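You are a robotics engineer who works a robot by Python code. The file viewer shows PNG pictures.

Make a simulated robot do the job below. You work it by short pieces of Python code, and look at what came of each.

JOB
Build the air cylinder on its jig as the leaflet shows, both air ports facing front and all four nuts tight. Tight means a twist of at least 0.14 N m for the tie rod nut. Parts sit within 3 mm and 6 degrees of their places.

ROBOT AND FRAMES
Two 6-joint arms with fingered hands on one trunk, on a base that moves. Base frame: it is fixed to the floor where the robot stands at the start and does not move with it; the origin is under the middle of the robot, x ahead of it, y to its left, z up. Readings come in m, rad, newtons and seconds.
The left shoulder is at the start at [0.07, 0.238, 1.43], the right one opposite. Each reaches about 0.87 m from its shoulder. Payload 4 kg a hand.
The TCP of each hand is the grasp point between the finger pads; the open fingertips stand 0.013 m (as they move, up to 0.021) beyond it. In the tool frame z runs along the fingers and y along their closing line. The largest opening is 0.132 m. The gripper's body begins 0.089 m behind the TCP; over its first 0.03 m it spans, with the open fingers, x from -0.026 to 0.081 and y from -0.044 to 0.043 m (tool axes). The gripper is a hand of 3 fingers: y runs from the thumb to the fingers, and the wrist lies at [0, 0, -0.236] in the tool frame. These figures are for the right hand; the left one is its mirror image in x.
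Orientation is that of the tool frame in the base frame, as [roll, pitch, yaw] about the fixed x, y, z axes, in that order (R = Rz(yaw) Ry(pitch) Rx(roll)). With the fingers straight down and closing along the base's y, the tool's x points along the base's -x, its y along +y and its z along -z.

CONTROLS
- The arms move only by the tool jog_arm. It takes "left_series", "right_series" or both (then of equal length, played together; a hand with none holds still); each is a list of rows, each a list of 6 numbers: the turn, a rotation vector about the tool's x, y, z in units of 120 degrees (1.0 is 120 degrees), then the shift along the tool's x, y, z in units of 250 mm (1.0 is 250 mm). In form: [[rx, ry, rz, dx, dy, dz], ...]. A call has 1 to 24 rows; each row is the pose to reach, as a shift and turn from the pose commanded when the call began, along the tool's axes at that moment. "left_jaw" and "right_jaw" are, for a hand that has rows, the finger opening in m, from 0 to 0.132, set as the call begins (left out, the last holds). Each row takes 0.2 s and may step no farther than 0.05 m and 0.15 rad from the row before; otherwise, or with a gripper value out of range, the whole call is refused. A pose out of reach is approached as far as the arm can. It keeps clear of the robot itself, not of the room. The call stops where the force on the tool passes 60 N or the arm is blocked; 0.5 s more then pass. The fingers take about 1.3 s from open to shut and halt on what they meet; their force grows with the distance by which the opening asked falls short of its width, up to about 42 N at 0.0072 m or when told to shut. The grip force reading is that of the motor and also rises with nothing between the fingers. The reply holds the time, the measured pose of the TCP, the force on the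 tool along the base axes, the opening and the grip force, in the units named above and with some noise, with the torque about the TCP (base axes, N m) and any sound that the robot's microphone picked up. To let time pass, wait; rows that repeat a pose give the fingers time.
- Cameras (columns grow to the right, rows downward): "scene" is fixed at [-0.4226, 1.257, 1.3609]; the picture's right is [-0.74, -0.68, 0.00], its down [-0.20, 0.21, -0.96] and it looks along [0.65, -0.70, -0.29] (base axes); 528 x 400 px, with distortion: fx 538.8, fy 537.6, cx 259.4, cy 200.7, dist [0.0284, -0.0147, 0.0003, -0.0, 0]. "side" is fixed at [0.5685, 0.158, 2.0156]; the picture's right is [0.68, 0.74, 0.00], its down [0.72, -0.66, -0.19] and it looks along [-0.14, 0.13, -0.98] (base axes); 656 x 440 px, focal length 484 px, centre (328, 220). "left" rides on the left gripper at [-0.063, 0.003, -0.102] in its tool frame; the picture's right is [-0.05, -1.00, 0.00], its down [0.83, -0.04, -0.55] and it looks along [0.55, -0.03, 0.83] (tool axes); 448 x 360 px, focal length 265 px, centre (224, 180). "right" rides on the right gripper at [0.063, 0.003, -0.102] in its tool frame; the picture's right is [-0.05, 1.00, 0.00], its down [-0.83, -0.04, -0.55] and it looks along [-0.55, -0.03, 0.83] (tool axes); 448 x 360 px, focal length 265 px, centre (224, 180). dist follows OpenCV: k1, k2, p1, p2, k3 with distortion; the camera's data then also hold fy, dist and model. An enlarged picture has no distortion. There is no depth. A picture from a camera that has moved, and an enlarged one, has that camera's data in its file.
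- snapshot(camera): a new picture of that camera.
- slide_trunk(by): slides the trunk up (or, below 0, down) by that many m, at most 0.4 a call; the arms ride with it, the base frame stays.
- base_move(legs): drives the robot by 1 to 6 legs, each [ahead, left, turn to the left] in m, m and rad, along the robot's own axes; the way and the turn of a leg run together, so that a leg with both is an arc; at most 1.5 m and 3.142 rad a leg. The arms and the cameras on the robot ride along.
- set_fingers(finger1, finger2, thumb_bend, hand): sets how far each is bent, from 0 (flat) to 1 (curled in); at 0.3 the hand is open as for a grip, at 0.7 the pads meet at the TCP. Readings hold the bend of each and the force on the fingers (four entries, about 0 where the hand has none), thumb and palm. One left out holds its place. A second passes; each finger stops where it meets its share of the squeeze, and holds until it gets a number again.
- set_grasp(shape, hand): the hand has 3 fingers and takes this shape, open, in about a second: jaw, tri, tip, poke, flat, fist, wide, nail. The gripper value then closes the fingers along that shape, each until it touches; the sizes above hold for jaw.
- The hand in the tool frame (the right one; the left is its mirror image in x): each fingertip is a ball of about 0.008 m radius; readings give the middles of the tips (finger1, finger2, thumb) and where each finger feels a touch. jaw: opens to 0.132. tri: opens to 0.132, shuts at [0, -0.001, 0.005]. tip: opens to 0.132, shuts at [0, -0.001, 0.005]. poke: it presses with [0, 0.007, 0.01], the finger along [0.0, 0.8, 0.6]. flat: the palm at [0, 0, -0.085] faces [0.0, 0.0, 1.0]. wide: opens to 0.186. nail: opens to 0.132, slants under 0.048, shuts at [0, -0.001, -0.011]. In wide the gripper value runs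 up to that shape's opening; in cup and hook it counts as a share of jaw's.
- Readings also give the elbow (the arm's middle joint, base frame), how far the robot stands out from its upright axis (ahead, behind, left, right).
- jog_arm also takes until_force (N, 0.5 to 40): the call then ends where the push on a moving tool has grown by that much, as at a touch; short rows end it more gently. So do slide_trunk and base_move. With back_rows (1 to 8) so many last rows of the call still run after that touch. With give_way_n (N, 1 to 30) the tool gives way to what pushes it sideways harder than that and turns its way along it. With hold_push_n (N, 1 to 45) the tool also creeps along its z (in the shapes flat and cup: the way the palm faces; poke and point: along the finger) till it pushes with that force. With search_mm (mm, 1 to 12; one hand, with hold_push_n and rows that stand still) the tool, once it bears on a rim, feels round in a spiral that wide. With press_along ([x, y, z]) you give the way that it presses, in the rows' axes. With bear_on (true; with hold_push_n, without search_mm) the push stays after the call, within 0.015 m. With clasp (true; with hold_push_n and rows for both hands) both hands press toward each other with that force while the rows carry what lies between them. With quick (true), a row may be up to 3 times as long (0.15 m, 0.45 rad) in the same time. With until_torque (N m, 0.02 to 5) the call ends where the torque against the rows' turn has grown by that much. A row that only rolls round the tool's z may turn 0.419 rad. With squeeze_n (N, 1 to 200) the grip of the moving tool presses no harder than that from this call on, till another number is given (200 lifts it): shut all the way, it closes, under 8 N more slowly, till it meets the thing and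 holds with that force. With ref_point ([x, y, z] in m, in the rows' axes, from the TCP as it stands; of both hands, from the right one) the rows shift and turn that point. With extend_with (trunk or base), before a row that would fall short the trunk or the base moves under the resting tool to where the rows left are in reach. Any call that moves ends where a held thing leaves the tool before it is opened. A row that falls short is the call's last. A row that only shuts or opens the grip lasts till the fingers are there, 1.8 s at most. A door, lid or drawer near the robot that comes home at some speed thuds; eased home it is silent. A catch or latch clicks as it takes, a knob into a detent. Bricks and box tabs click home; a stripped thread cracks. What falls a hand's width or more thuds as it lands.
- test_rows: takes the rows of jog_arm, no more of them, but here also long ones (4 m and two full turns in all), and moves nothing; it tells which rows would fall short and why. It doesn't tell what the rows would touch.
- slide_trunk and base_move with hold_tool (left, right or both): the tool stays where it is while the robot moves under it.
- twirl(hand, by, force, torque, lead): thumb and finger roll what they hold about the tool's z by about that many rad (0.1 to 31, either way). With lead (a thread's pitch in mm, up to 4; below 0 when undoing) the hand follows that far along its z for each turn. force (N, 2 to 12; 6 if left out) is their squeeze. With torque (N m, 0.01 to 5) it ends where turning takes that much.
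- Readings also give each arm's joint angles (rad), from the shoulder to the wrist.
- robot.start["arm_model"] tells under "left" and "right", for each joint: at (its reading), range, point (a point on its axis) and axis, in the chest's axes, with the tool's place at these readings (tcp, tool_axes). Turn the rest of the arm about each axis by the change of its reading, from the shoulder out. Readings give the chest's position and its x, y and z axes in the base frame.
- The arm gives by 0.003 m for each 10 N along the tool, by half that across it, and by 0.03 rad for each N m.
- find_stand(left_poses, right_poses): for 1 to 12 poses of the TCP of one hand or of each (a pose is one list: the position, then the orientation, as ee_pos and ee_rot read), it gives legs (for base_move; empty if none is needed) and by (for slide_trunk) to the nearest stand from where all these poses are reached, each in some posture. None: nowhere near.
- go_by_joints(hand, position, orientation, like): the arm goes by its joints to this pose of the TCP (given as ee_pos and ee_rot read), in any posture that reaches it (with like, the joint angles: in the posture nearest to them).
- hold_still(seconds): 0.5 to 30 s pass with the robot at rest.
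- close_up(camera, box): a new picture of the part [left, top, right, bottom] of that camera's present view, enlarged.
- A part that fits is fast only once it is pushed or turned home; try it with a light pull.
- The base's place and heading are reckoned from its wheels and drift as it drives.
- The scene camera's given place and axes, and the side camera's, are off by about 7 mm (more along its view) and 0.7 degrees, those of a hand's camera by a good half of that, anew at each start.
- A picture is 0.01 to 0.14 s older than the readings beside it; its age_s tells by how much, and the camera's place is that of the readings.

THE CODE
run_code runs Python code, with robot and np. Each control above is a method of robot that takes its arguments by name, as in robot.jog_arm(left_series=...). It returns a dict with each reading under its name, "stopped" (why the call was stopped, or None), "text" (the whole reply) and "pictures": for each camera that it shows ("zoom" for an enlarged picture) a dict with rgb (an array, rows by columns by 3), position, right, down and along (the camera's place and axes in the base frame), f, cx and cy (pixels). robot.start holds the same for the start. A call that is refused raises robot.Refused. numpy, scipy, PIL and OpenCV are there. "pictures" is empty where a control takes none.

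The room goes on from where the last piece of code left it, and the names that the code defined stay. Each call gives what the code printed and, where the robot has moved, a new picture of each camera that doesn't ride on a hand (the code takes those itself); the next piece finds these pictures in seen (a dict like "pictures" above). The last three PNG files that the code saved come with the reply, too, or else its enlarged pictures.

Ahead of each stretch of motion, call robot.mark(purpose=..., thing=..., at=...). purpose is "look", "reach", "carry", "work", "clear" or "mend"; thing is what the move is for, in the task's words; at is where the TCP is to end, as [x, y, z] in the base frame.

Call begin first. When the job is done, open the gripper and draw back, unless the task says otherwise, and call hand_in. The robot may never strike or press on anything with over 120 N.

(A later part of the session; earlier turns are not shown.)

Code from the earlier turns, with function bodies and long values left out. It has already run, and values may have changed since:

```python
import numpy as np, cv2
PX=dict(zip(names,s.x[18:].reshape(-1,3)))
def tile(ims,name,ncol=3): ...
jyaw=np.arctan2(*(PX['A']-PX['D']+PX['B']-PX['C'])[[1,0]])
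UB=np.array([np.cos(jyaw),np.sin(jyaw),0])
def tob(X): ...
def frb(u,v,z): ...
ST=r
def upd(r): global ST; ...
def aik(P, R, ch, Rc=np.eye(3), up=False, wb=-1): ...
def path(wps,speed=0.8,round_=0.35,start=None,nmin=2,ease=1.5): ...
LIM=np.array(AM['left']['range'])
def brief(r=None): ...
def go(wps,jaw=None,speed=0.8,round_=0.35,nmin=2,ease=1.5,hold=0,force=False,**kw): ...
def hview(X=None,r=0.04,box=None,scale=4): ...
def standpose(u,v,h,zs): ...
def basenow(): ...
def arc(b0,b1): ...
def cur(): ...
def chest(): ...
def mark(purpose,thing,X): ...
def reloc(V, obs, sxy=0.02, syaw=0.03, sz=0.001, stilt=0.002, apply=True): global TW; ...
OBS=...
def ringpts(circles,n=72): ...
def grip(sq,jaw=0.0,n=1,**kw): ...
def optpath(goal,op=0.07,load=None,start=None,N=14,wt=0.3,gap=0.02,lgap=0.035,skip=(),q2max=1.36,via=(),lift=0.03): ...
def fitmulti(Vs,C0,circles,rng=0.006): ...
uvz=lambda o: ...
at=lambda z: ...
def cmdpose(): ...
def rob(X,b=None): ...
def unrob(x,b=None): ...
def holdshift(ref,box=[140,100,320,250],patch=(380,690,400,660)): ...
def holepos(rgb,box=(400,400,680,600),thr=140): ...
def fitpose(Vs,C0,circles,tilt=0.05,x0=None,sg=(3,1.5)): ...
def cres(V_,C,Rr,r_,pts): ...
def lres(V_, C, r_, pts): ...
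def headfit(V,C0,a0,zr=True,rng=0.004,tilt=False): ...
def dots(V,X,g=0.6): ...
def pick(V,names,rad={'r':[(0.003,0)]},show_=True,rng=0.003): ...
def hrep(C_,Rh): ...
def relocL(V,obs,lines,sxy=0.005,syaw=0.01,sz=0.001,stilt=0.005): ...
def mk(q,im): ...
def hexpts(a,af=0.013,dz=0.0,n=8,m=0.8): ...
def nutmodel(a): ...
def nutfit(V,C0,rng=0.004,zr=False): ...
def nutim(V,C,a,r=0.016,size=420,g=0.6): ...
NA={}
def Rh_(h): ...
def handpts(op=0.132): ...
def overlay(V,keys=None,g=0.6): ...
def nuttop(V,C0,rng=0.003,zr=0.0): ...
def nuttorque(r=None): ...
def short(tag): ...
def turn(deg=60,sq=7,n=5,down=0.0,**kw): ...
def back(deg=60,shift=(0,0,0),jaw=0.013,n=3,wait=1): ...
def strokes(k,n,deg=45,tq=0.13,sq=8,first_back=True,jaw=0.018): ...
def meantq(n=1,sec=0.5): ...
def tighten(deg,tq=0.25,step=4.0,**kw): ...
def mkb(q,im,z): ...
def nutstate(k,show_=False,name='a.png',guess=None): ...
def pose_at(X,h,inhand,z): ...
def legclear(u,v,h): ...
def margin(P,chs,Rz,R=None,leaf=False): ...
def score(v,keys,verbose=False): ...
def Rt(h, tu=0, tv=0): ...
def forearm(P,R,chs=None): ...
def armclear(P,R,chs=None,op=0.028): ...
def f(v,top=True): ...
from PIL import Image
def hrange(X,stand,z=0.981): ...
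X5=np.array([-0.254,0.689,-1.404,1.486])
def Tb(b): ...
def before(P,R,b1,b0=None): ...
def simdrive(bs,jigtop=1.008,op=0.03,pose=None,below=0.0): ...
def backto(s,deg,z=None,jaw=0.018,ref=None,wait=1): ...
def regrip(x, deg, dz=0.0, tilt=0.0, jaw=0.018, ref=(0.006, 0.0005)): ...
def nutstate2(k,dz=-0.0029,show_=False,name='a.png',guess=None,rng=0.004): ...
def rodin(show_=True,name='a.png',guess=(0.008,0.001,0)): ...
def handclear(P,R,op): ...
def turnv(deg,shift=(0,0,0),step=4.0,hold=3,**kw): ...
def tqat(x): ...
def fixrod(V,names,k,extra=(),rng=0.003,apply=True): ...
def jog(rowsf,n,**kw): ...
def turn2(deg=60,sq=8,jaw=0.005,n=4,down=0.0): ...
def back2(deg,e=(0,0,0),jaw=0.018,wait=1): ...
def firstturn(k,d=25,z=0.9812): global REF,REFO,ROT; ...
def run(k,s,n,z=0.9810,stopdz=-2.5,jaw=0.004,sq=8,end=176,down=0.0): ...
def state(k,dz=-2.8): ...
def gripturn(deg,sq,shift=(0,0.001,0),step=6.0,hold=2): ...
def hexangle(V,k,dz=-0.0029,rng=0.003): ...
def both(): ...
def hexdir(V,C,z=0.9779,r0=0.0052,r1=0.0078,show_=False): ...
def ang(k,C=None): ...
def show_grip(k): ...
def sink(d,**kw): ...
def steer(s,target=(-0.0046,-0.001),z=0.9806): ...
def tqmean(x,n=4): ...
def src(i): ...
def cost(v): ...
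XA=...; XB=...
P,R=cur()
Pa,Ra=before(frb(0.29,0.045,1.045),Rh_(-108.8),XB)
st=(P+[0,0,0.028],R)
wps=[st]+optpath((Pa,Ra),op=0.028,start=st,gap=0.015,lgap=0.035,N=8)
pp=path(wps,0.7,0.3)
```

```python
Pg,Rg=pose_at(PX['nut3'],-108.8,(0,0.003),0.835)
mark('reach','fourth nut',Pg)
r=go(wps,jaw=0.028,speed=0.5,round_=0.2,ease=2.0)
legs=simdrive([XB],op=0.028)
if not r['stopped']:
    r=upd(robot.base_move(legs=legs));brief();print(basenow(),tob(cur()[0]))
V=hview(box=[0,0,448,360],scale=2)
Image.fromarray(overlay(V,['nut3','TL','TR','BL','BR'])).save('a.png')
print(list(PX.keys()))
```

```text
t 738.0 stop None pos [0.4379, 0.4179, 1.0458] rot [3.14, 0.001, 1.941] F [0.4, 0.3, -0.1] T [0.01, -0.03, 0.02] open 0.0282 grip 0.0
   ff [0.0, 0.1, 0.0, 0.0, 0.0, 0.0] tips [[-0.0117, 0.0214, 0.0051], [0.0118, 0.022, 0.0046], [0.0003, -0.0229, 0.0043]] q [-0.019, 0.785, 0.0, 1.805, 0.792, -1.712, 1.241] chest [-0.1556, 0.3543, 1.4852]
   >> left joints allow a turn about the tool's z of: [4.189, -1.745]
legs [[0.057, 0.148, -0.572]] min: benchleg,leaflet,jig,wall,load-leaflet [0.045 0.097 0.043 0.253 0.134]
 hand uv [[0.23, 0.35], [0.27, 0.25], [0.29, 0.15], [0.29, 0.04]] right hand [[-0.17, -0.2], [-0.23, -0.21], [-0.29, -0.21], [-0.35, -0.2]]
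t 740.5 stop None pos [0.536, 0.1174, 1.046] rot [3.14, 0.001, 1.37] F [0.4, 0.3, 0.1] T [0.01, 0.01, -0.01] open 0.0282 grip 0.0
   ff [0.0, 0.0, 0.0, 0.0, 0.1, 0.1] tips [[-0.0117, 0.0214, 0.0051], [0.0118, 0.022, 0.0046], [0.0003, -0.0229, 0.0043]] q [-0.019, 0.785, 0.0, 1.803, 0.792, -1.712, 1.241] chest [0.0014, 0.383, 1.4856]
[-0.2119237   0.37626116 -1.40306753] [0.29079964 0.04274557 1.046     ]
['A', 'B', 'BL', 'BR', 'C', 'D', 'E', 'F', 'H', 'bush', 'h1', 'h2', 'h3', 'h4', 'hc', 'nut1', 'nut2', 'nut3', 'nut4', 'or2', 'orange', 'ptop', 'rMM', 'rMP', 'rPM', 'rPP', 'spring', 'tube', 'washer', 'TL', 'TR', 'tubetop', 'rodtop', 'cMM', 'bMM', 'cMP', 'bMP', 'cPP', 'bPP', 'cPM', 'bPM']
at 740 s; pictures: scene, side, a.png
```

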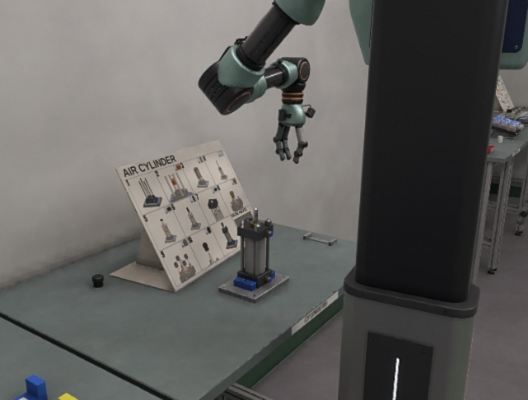

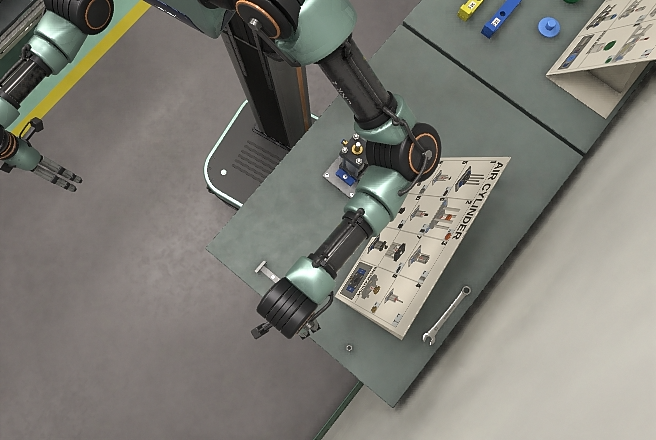

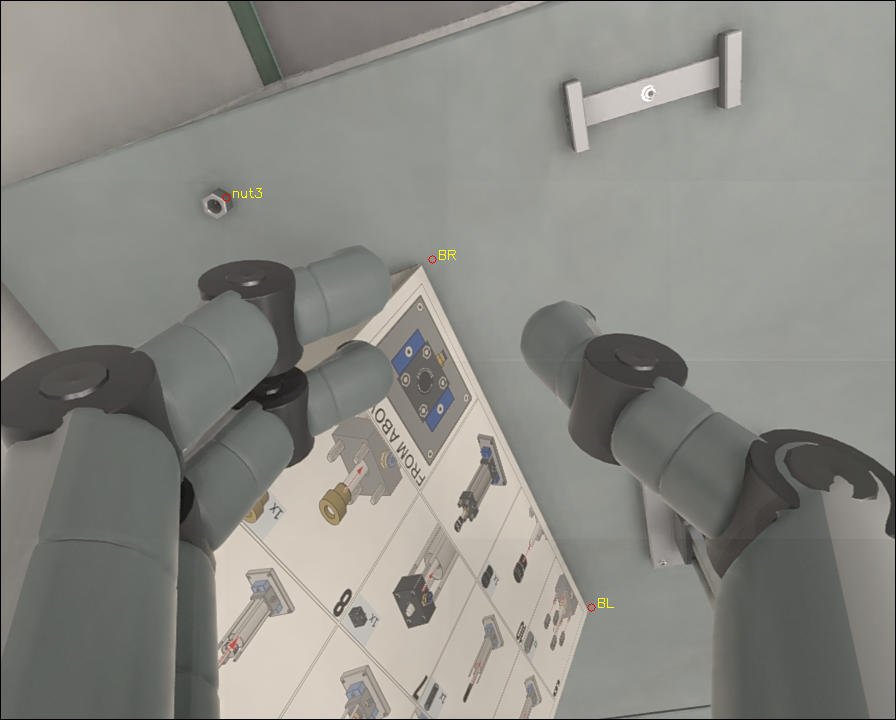

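```python
reloc(V,[('nut3',214,205),('BR',421,265),('BL',586,610)],syaw=0.015);print(basenow())
Pg,Rg=pose_at(PX['nut3'],-108.8,(0,0.003),0.835)
ch,Rc=chest()
for dzc in (0,-0.02,-0.04,-0.05): print(dzc,armclear(Pg,Rg,chs=(ch+[0,0,dzc],Rc)))
```

```text
reloc [-0.0086, -0.0023, -0.0003, -0.0005, -0.0, -0.0054] sd [0.0009, 0.0008, 0.0009, 0.0018, 0.002, 0.0035] res [[0.4, 0.2], [-0.2, -0.1], [-0.3, -0.5]]
[-0.21889875  0.37789326 -1.40849312]
0 None
-0.02 {'q': [0.51, 0.57, 0.0, 0.41, 0.57, -1.07, 0.48], 'ok': True, 'leafH': 0.0432, 'leafA': 0.0504, 'wall': 0.121}
-0.04 {'q': [0.4, 0.6, 0.0, 0.64, 0.6, -1.18, 0.56], 'ok': True, 'leafH': 0.0432, 'leafA': 0.0486, 'wall': 0.121}
-0.05 {'q': [0.36, 0.62, 0.0, 0.72, 0.62, -1.22, 0.59], 'ok': True, 'leafH': 0.0432, 'leafA': 0.0469, 'wall': 0.121}
at 740 s; pictures: none, as the robot has not moved
```

```python
r=upd(robot.slide_trunk(by=-0.04));brief()
wps=optpath((Pg+[0,0,0.03],Rg),op=0.028,gap=0.02,lgap=0.035,N=8)
r=go(wps,jaw=0.028,speed=0.7)
V=hview(PX['nut3'],0.03,scale=5)
C,a,sc=nutfit(V,PX['nut3'],rng=0.006);print(tob(C),tob(PX['nut3']),np.degrees(a-jyaw)%60,sc)
P,R=cur();print(tob(P),armclear(P,R),'nut in tool',(R.T@(C-P)*1000).round(1))
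tile([nutim(V,C,a,r=0.026,size=560)],'a.png')
```

```text
t 741.6 stop None pos [0.5345, 0.118, 1.007] rot [3.138, 0.001, 1.37] F [0.4, -0.4, 0.7] T [0.0, 0.02, -0.02] open 0.0282 grip 0.0
   ff [0.0, 0.0, 0.1, 0.0, 0.1, 0.0] tips [[-0.0117, 0.0214, 0.0051], [0.0118, 0.022, 0.0046], [0.0003, -0.0229, 0.0043]] q [-0.021, 0.789, 0.0, 1.806, 0.796, -1.71, 1.243] chest [-0.0012, 0.3838, 1.4461]
opt: leaf 0.037 obs [0.171 0.155 0.138 0.121 0.103 0.082 0.063 0.047 0.032 0.021] q2max 0.78 q6max 1.71 tiltmax 1.0
  uvz [[0.281, 0.043, 1.007], [0.314, 0.039, 0.974], [0.347, 0.037, 0.941], [0.379, 0.037, 0.91], [0.409, 0.039, 0.879]]
t 743.7 stop None pos [0.6733, 0.1323, 0.8634] rot [-3.136, -0.003, 1.369] F [-0.2, 0.5, -0.1] T [0.02, -0.02, 0.01] open 0.0282 grip 0.2
   ff [0.0, 0.0, 0.0, 0.1, 0.0, 0.1] tips [[-0.0117, 0.0214, 0.0051], [0.0118, 0.022, 0.0046], [0.0003, -0.0229, 0.0043]] q [0.309, 0.651, 0.0, 0.843, 0.648, -1.293, 0.641] chest [-0.0001, 0.3828, 1.4454]
   >> left joints allow a turn about the tool's z of: [3.665, -2.269]
[0.42363456 0.03952311 0.8334037 ] [0.42542965 0.0393042  0.8334037 ] 41.34403301563342 0.9002750547765243
[0.42007917 0.03856244 0.8634    ] {'q': [0.32, 0.64, 0.0, 0.82, 0.64, -1.29, 0.63], 'ok': True, 'leafH': 0.0393, 'leafA': 0.0589, 'wall': 0.1233} nut in tool [ 2.   3.2 30. ]
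at 744 s; pictures: scene, side, a.png
```

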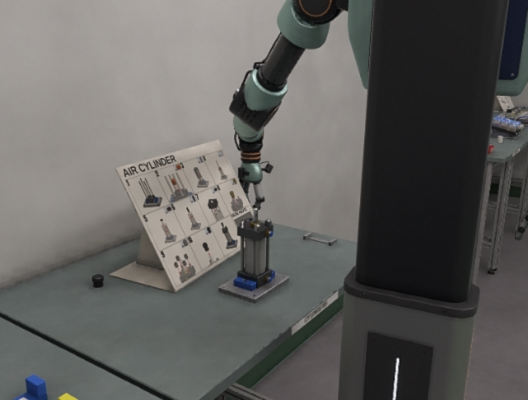

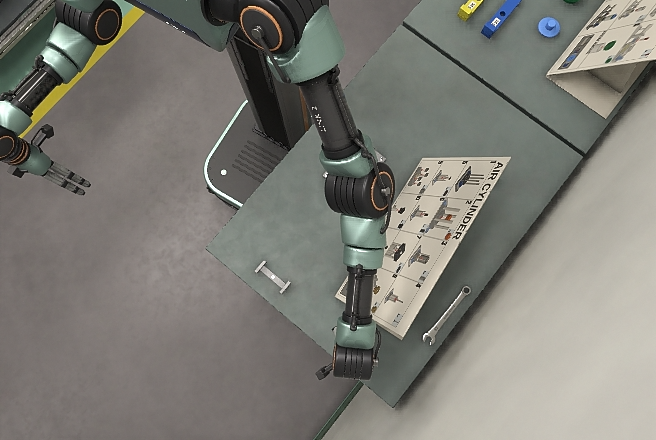

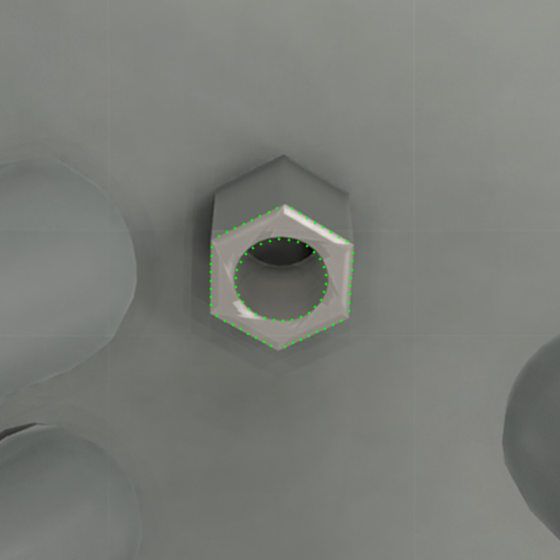

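```python
PX['nut3']=C.copy();NA['nut3']=a;h3=np.degrees(a-jyaw)%60-150+0.3
Pg,Rg=pose_at(C,h3,(0,0.003),0.8352)
r=go([(Pg+[0,0,0.012],Rg),(Pg,Rg)],speed=0.25,round_=0.05,until_force=3)
P,R=cur();V=hview(C,0.026,scale=5);C,a,sc=nutfit(V,C,rng=0.004);xn=R.T@(C-P);print(tob(P),'nut in tool',(xn*1000).round(1),sc,ST.get('left_touch'))
if not r['stopped'] and abs(P[2]-0.835)<0.002 and abs(xn[0])<0.002 and abs(xn[1]-0.003)<0.0025:
    r=grip(6,n=2)
V=hview(C,0.026,scale=5)
C2,a2,sc=nutfit(V,C,rng=0.004);P,R=cur();print('nut in tool',(R.T@(C2-P)*1000).round(1),sc,ST.get('left_touch'))
tile([nutim(V,C2,a2,r=0.024,size=560)],'a.png')
```

```text
t 745.2 stop None pos [0.6739, 0.1349, 0.8346] rot [3.136, 0.007, 1.387] F [-0.5, 0.5, 1.3] T [0.03, 0.06, 0.01] open 0.0282 grip 0.0
   ff [0.0, 0.1, 0.0, 0.1, 1.1, 0.0] tips [[-0.0117, 0.0214, 0.0051], [0.0118, 0.022, 0.0046], [-0.0001, -0.0242, 0.0043]] q [0.36, 0.613, 0.0, 0.693, 0.62, -1.187, 0.595] chest [-0.0002, 0.3829, 1.4454]
   >> left joints allow a turn about the tool's z of: [3.491, -2.269]
[0.42101239 0.04106226 0.8346    ] nut in tool [-0.2  3.2  1.2] 0.8538927682743148 [None, None, [0.0034, -0.0258, 0.0145]]
t 747.1 stop None pos [0.6741, 0.1351, 0.8352] rot [3.136, 0.006, 1.389] F [-0.4, 0.4, 1.3] T [0.02, 0.01, 0.0] open 0.0018 grip 4.7
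   ff [3.7, 2.6, 0.0, 0.0, 6.5, 0.1] tips [[-0.0117, 0.0096, 0.0053], [0.0122, 0.0071, 0.0043], [0.0003, -0.0099, 0.0042]] q [0.358, 0.613, 0.0, 0.691, 0.62, -1.187, 0.595] chest [-0.0005, 0.3831, 1.4454]
   >> left joints allow a turn about the tool's z of: [3.491, -2.269]
nut in tool [-0.1  3.9  1.8] 0.46837510986492986 [[-0.0063, 0.0069, 0.0059], [0.0063, 0.0046, 0.0047], [0.0008, -0.0053, 0.006]]
at 747 s; pictures: scene, side, a.png
```

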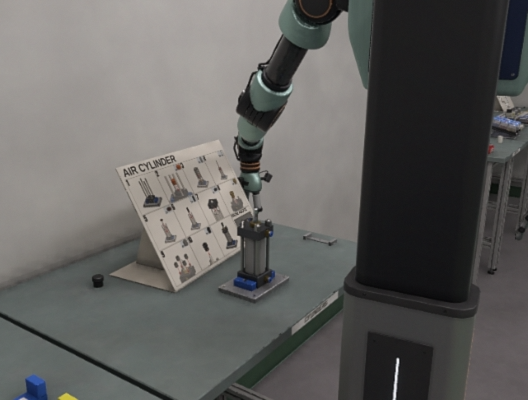

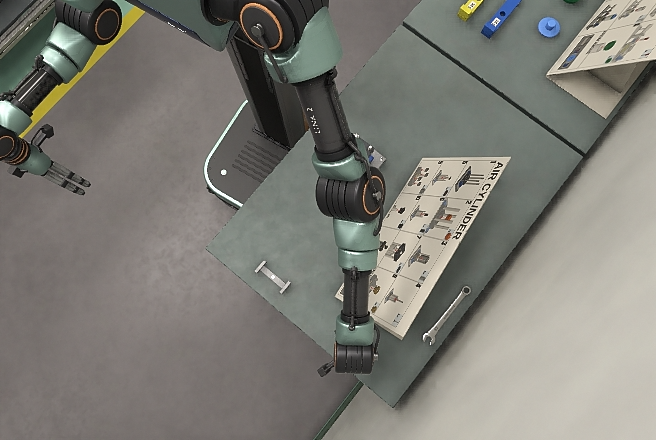

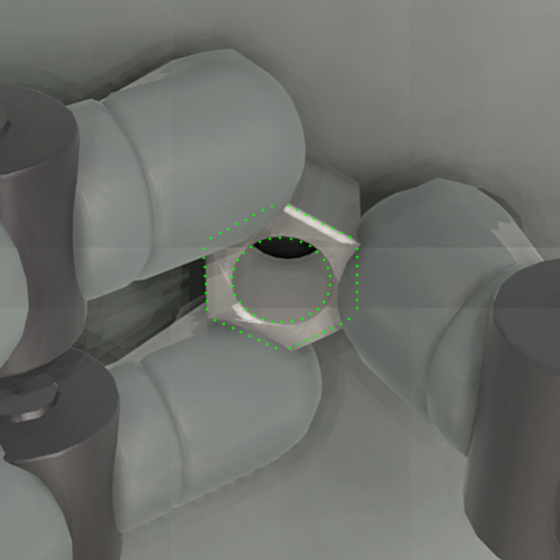

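```python
OBS.pop('nut3',None)
hP=-97
Pg,Rg=pose_at(PX['rPP'],hP,(0,0.0038),0.984)
mark('carry','fourth nut',Pg)
r=upd(robot.slide_trunk(by=0.04));brief();print(ST.get('left_touch'))
Pa,Ra=before(np.r_[Pg[:2],1.045]+0.008*UB,Rg,X5);print(tob(Pa),armclear(Pa,Ra))
wps=optpath((Pa,Ra),op=0.004,load=np.array([[0,0.004,0.007,0.008]]),gap=0.02,lgap=0.04,N=8)
legs=simdrive([X5],pose=(Pa,Ra),op=0.004,below=0.014)
P,R=cur();Vn=hview(P+R@[0,0.004,0.004],0.02,scale=6)
Cn,an,sc=nutfit(Vn,P+R@[-0.0003,0.0038,0.0015],rng=0.002);print('nut in tool',(R.T@(Cn-P)*1000).round(1),sc)
im=dots(Vn,np.r_[Cn+nutmodel(an)[0],Cn+ringpts([(0.0042,-0.0113)],40)[0],Cn+hexpts(an,0.013,-0.0112)[0]],0.6)
Image.fromarray(im).resize((700,700),Image.BICUBIC).save('a.png')
```

```text
t 748.2 stop None pos [0.6749, 0.1355, 0.8728] rot [3.136, 0.006, 1.389] F [0.3, -0.4, -0.3] T [0.03, -0.01, -0.01] open 0.0025 grip 4.2
   ff [3.3, 2.3, 0.0, 0.1, 4.1, 0.1] tips [[-0.0117, 0.0096, 0.0053], [0.0122, 0.0071, 0.0043], [0.0003, -0.0099, 0.0042]] q [0.36, 0.611, 0.0, 0.688, 0.618, -1.183, 0.595] chest [0.0011, 0.3828, 1.486]
[[-0.0059, 0.0071, 0.0052], [0.0056, 0.0041, 0.0052], [0.0002, -0.0033, 0.0043]]
[0.21200057 0.10231589 1.045     ] {'q': [-0.27, 0.84, 0.0, 2.11, 0.8, -1.66, 1.67], 'ok': True, 'leafH': 0.167, 'leafA': 0.1809, 'wall': 0.3314}
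opt: leaf 0.034 obs [0.036 0.054 0.072 0.091 0.11  0.129 0.149 0.168 0.188 0.208] q2max 0.84 q6max 1.66 tiltmax 3.0
  uvz [[0.422, 0.042, 0.873], [0.379, 0.041, 0.909], [0.333, 0.051, 0.947], [0.285, 0.069, 0.986], [0.237, 0.09, 1.025]]
legs [[-0.313, 0.016, 0.004]] min: benchleg,leaflet,jig,wall,load-leaflet [0.035 0.175 0.01  0.293 0.195]
 hand uv [[0.21, 0.1], [0.2, 0.21], [0.19, 0.31], [0.18, 0.42]] right hand [[-0.36, -0.2], [-0.38, -0.09], [-0.39, 0.01], [-0.4, 0.11]]
nut in tool [-0.3  3.8  1.5] 0.3618957313430268
at 748 s; pictures: scene, side, a.png
```

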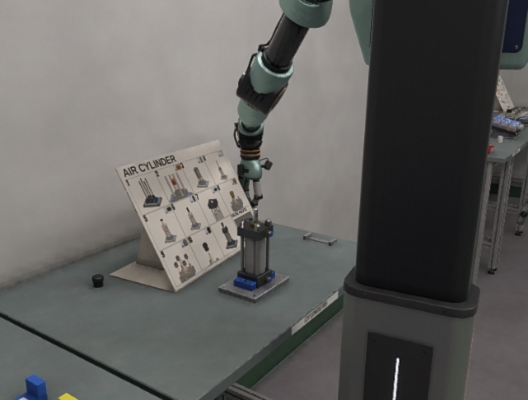

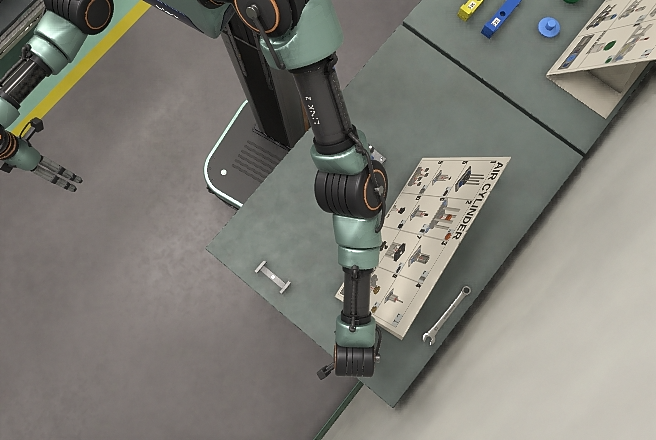

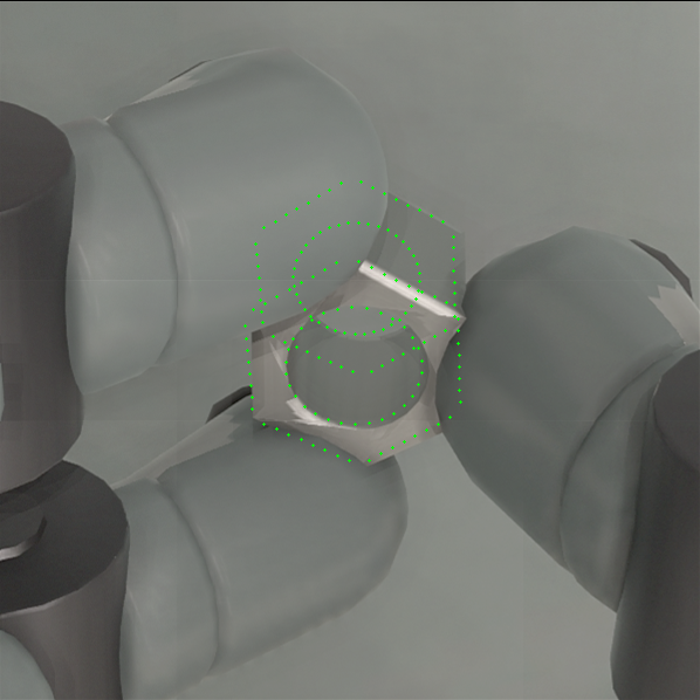

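```python
wps[-1]=(Pa+[0,0,0.004],Ra)
r=go(wps,jaw=0.0,speed=0.6,ease=2.2,round_=0.3,squeeze_n=7)
legs=simdrive([X5],op=0.004,below=0.014)
if not r['stopped'] and min(ST['left_finger forces'][0],ST['left_finger forces'][4])>1.5:
    r=upd(robot.base_move(legs=legs));brief();print(basenow(),tob(cur()[0]))
V=hview(box=[60,0,400,260],scale=4)
Image.fromarray(overlay(V,('rMM','rMP','rPP','rPM','A','B','C','D','E','F','rodtop','cMM','cMP','cPP','cPM'))).save('a.png')
```

```text
t 751.2 stop None pos [0.4579, 0.17, 1.0508] rot [-3.138, -0.002, 1.573] F [0.2, 0.0, -0.7] T [0.01, 0.02, 0.01] open 0.0019 grip 4.7
   ff [4.7, 2.6, 0.1, 0.1, 4.9, 0.0] tips [[-0.0117, 0.0096, 0.0053], [0.0122, 0.0081, 0.0048], [0.0003, -0.0099, 0.0042]] q [-0.283, 0.881, 0.0, 2.126, 0.84, -1.656, 1.698] chest [-0.0004, 0.3842, 1.4847]
   >> left joints allow a turn about the tool's z of: [4.712, -1.222]
legs [[-0.313, 0.016, 0.004]] min: benchleg,leaflet,jig,wall,load-leaflet [0.035 0.178 0.015 0.287 0.198]
 hand uv [[0.21, 0.1], [0.2, 0.21], [0.19, 0.31], [0.18, 0.42]] right hand [[-0.36, -0.2], [-0.38, -0.09], [-0.39, 0.01], [-0.4, 0.11]]
t 753.9 stop None pos [0.3822, 0.4728, 1.0525] rot [-3.138, -0.002, 1.573] F [-0.1, -0.1, -0.5] T [-0.02, 0.0, 0.0] open 0.0019 grip 5.2
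   ff [4.6, 2.6, 0.0, 0.0, 4.9, 0.0] tips [[-0.0117, 0.0096, 0.0053], [0.0122, 0.0081, 0.0048], [0.0003, -0.0099, 0.0042]] q [-0.281, 0.881, 0.0, 2.124, 0.843, -1.658, 1.696] chest [-0.0757, 0.6858, 1.4855]
[-0.25200511  0.68894578 -1.40349312] [0.17576105 0.41404629 1.0525    ]
at 754 s; pictures: scene, side, a.png
```

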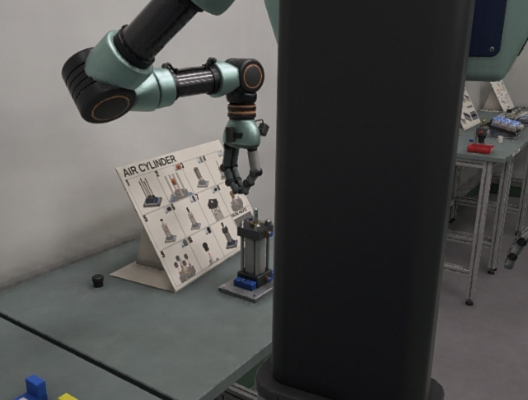

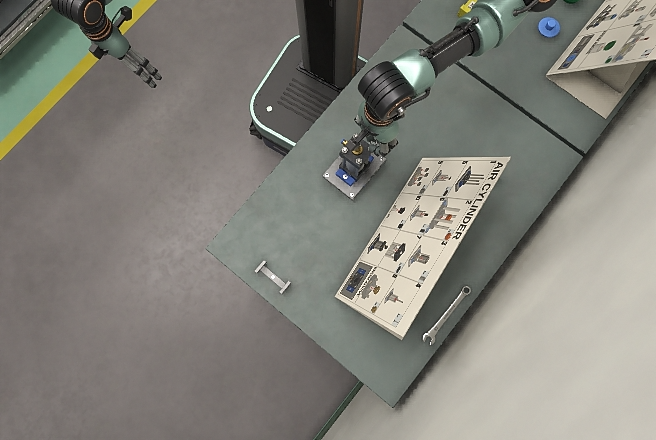

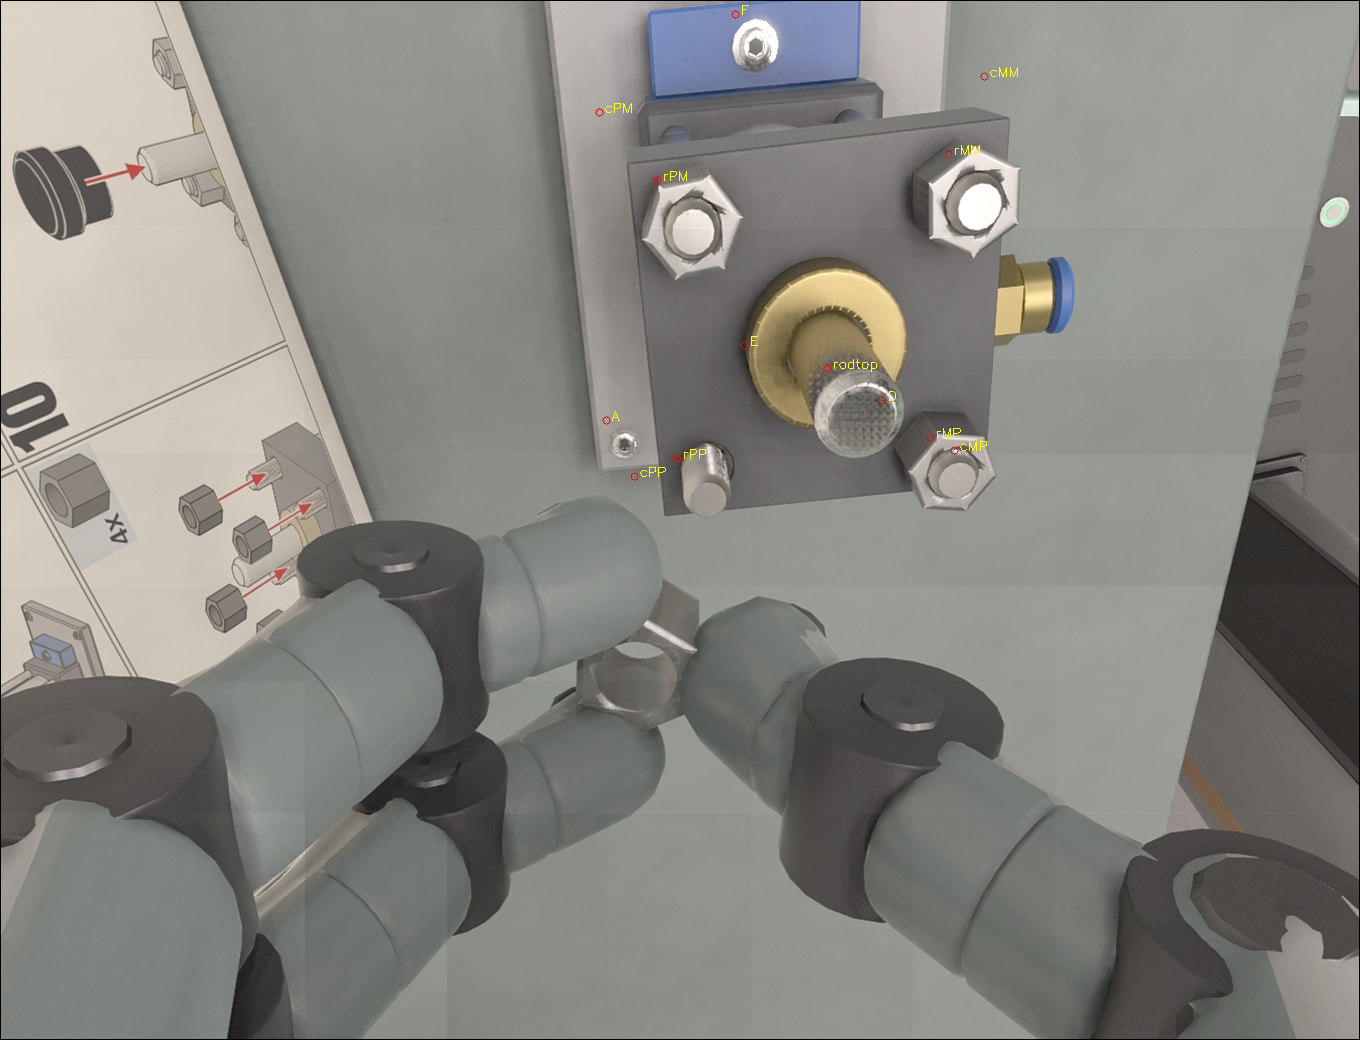

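```python
reloc(V,[('rPM',690,232),('rMM',982,207),('rMP',956,481),('rPP',707,498),('F',756,46),('A',624,444)],sz=0.002,stilt=0.004,syaw=0.04)
V=hview(box=[60,0,400,260],scale=4)
xr=fixrod(V,['rMP','rPP','rPM','rMM'],'rPP',extra=[('F',756,46),('A',624,444)],rng=0.002)
print(basenow(),tob(cur()[0]))
ims=[ang(k)[1] for k in ('rMP','rPM','rMM')];tile(ims,'a.png')
```

```text
reloc [0.0052, -0.006, -0.0021, 0.0008, -0.0009, 0.0021] sd [0.0002, 0.0003, 0.0006, 0.0018, 0.002, 0.0032] res [[2.0, -0.9], [-2.4, -0.4], [1.1, -0.4], [-0.6, 1.9], [0.5, 0.5], [-0.5, -0.9]]
reloc [0.0003, -0.0002, -0.0015, 0.0009, 0.0001, -0.002] sd [0.0003, 0.0003, 0.0006, 0.0018, 0.002, 0.0032] res [[0.5, -0.5], [-0.4, 0.4], [-0.0, -0.1], [-0.1, 0.0], [0.0, 1.0], [-0.0, -1.0]]
rod top in tool [ 6.7 -7.2 70. ] rod axis in tool [ 0.0029 -0.0037 -1.    ]
[-0.24745997  0.68201607 -1.40346297] [0.18031448 0.40712948 1.0525    ]
rMP dir 22.3 ring 0.87
rPM dir 36.8 ring 0.99
rMM dir 4.4 ring 1.0
at 754 s; pictures: c.png, a.png
```

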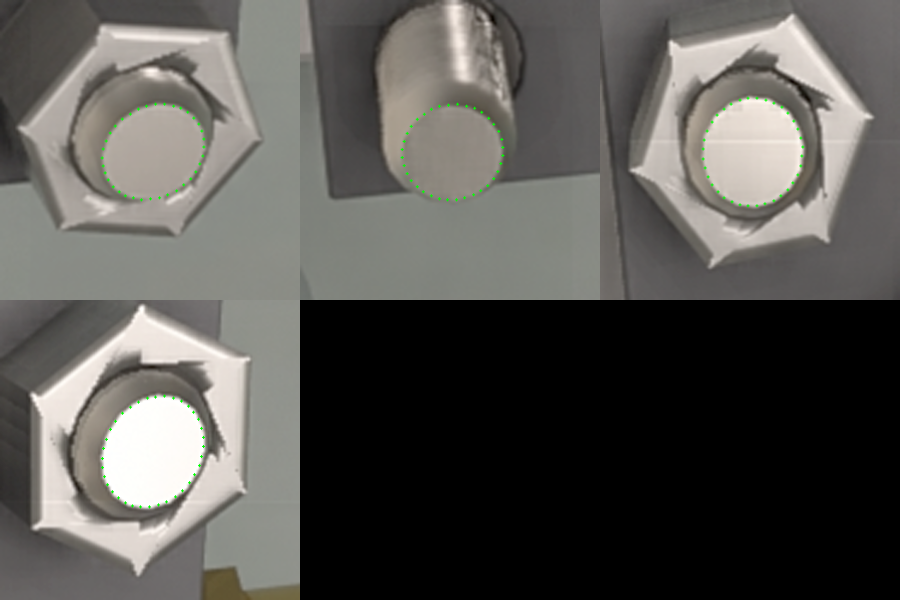

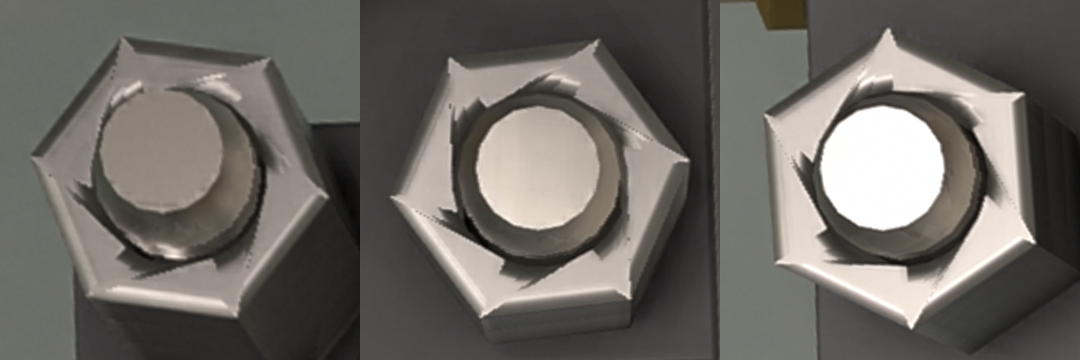

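```python
hP=-95
Pg,Rg=pose_at(PX['rPP'],hP,(0,0.0034),1.004)
print(np.array([handclear(*p_,0.002)[:1] for p_ in path([(Pg+[0,0,0.02],Rg),(Pg,Rg)],0.4,0.35)]).T)
r=go([(Pg+[0,0,0.02],Rg),(Pg,Rg)],speed=0.4,ease=2.0,round_=0.2)
P,R=cur();print('rod in tool',(R.T@(PX['rPP']-P)*1000).round(1))
V=hview(box=[60,0,400,260],scale=4)
Image.fromarray(overlay(V,('rMM','rMP','rPP','rPM','A','B','C','D','E','F','rodtop','cMM','cMP','cPP','cPM'))).save('a.png')
```

```text
[[0.0303 0.019  0.0106 0.0085 0.008 ]]
t 755.2 stop None pos [0.3719, 0.4772, 1.0023] rot [3.141, 0.003, 1.611] F [0.2, -0.3, 0.2] T [0.0, -0.01, 0.0] open 0.002 grip 5.4
   ff [4.6, 2.7, 0.0, 0.1, 4.9, 0.0] tips [[-0.0115, 0.0098, 0.0046], [0.0122, 0.0081, 0.0048], [0.0003, -0.0099, 0.0042]] q [-0.318, 0.707, 0.0, 2.049, 0.667, -1.623, 1.618] chest [-0.0764, 0.6842, 1.4851]
   >> left joints allow a turn about the tool's z of: [4.538, -1.396]
rod in tool [ 2.4  2.9 21.2]
at 755 s; pictures: scene, side, a.png
```

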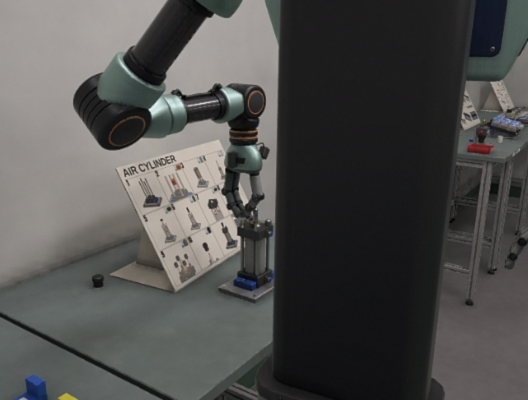

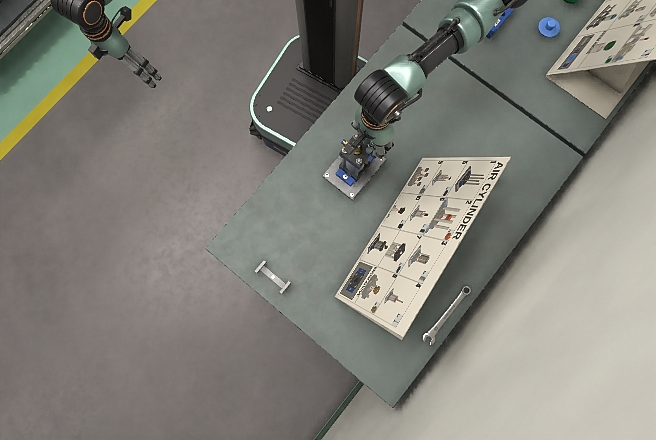

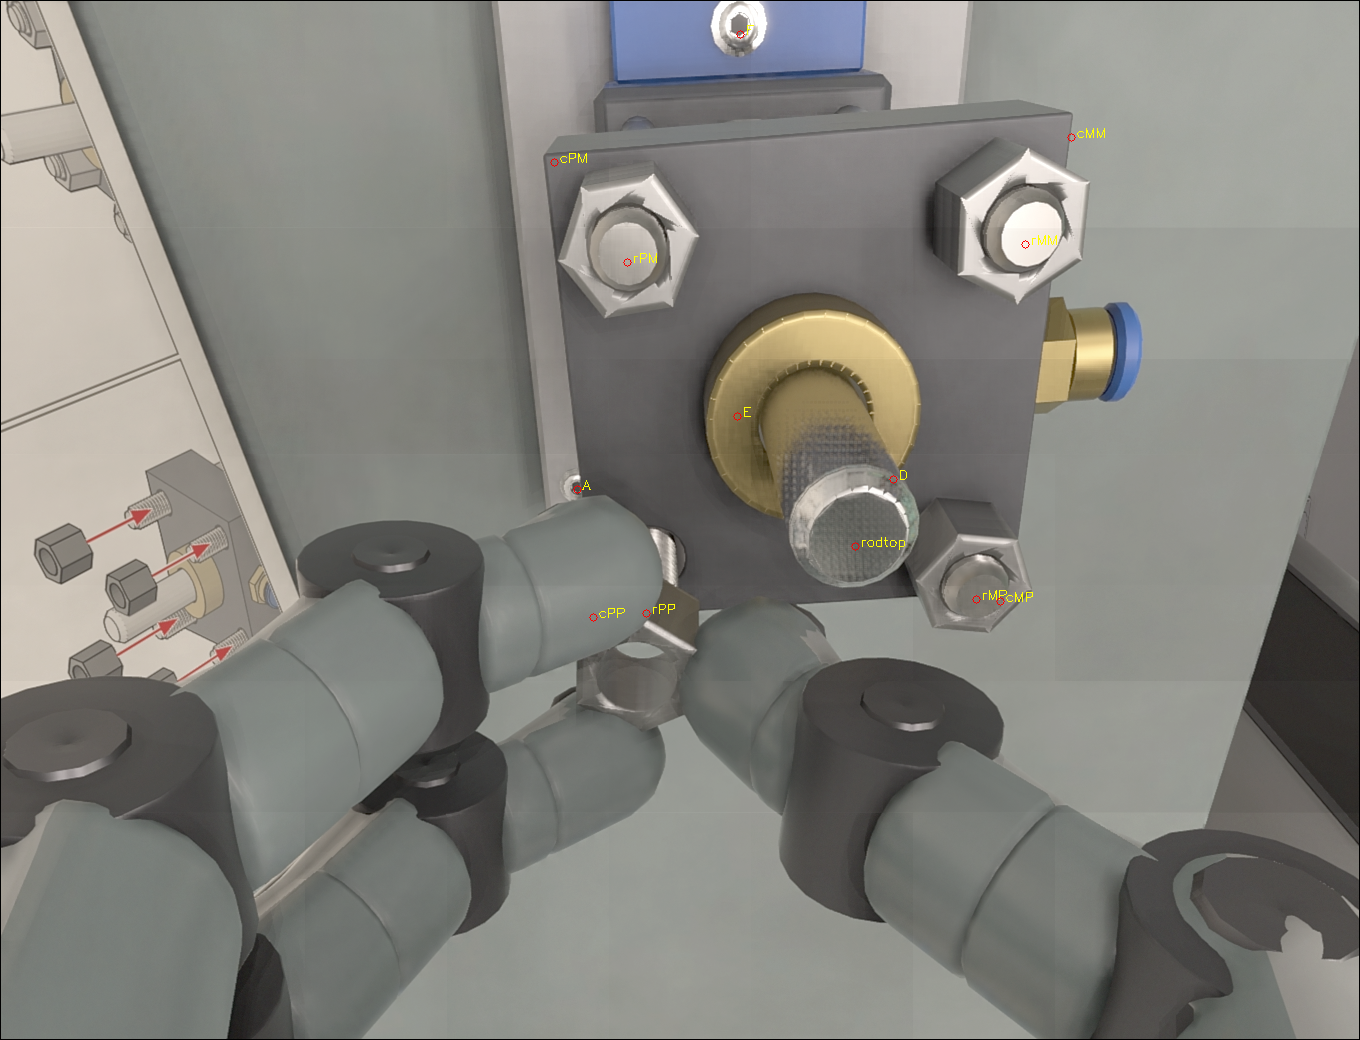

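```python
xr=fixrod(V,['rMP','rMM','rPM'],'rPP',extra=[('F',740,24),('A',573,487)])
P,R=cur();Vn=hview(P+R@[0,0.004,0.004],0.02,scale=6)
Cn,an,sc=nutfit(Vn,P+R@[-0.0003,0.0038,0.0015],rng=0.002);print('nut in tool',(R.T@(Cn-P)*1000).round(1),sc)
im=dots(Vn,np.r_[Cn+nutmodel(an)[0],Cn+ringpts([(0.0042,-0.0113)],40)[0],Cn+hexpts(an,0.013,-0.0112)[0]],0.6)
Image.fromarray(im).resize((900,900),Image.BICUBIC).save('a.png')
Pc,Rc_=cmdpose();print(R.T@(Pc-P))
```

```text
reloc [0.0001, 0.0009, 0.0024, 0.0022, 0.0057, 0.0042] sd [0.0002, 0.0001, 0.0004, 0.0015, 0.0018, 0.0027] res [[7.2, 9.0], [-8.7, -1.5], [3.0, -5.1], [-1.9, 2.9], [1.7, -5.8]]
rod top in tool [ 1.5  2.9 23.7] rod axis in tool [-0.0005 -0.005  -1.    ]
nut in tool [-0.3  4.1  1.5] 0.3981737094797122
cmd-meas mm [0.2 1.7 0.2] mrad [2.8 0.  3.4] rms 0.81
[ 0.00167246  0.00028468 -0.00022626]
at 755 s; pictures: scene, side, c.png, a.png
```

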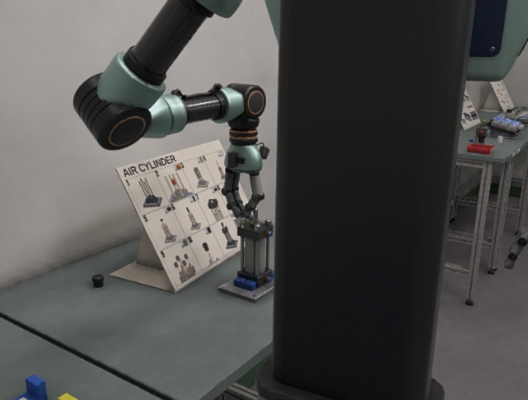

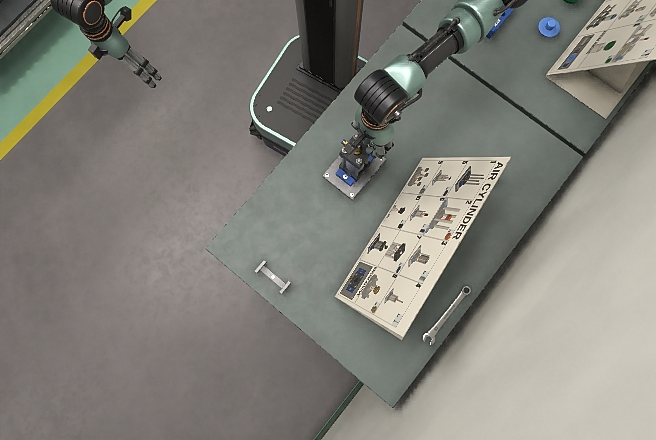

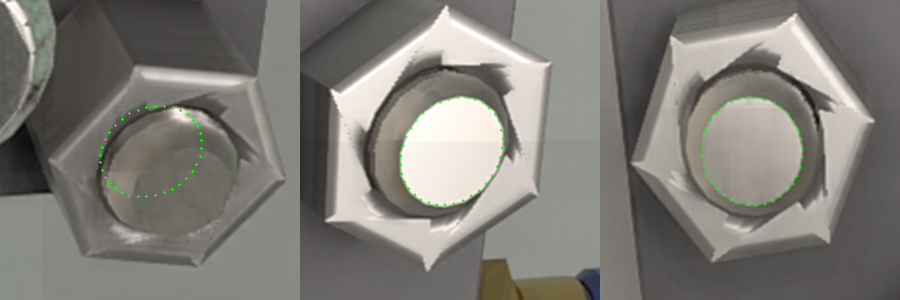

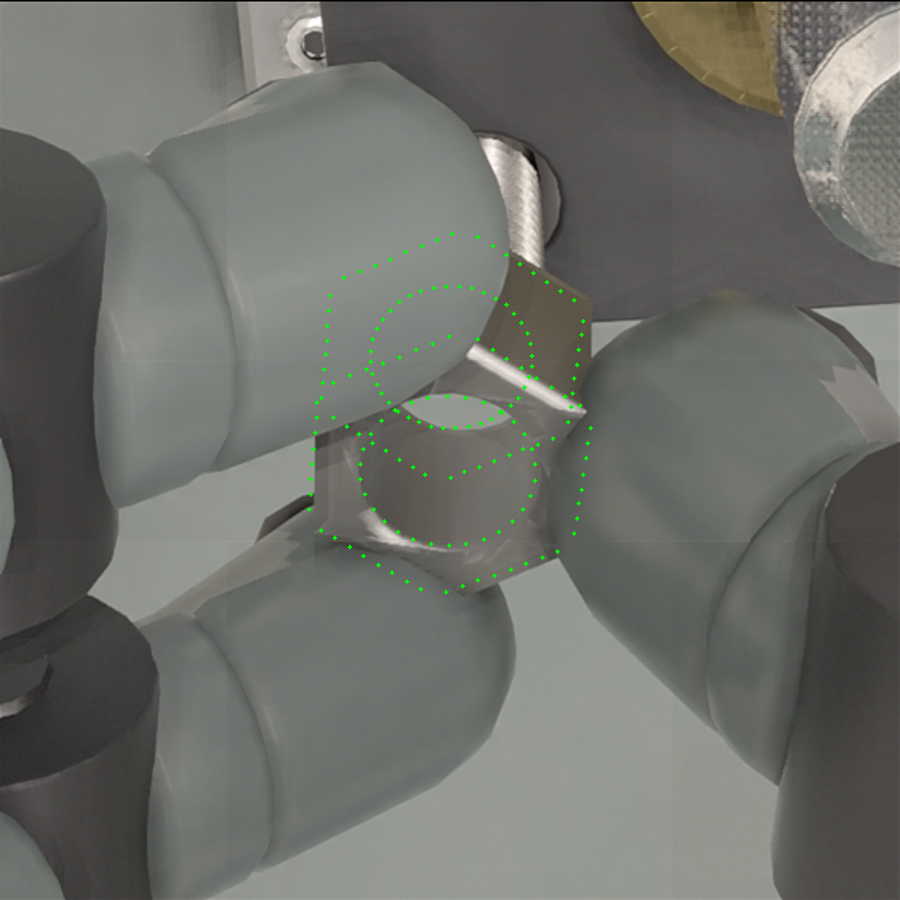

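```python
V=hview(box=[60,0,400,260],scale=4)
xr=fixrod(V,['rMM','rPM','rodtop'],'rPP',extra=[('F',740,24),('A',573,487),('rMP',979,594)])
V=hview(box=[60,0,400,260],scale=4)
Image.fromarray(overlay(V,('rMM','rMP','rPP','rPM','A','F','rodtop','cMM','cMP','cPP','cPM'))[0:700,450:1150]).resize((1050,1050),Image.BICUBIC).save('a.png')
P,R=cur();Vn=hview(P+R@[0,0.004,0.004],0.02,scale=6)
Cr=P+R@xr
im=dots(Vn,np.r_[Cr+ringpts([(0.003,0)],20)[0],Cr+ringpts([(0.0047,-0.0145)],40)[0],Cr+ringpts([(0.004,-0.002)],40)[0]],0.6)
Image.fromarray(im).resize((900,900),Image.BICUBIC).save('b.png')
```

```text
reloc [-0.0003, 0.0003, -0.001, 0.002, 0.0032, -0.0024] sd [0.0001, 0.0001, 0.0003, 0.0014, 0.0015, 0.0027] res [[-1.0, 0.2], [-0.6, -1.8], [1.3, 0.5], [-0.7, 1.5], [1.9, -1.6], [-0.2, 1.1]]
rod top in tool [ 1.2  3.1 20.2] rod axis in tool [-0.0008 -0.0025 -1.    ]
at 755 s; pictures: c.png, a.png, b.png
```

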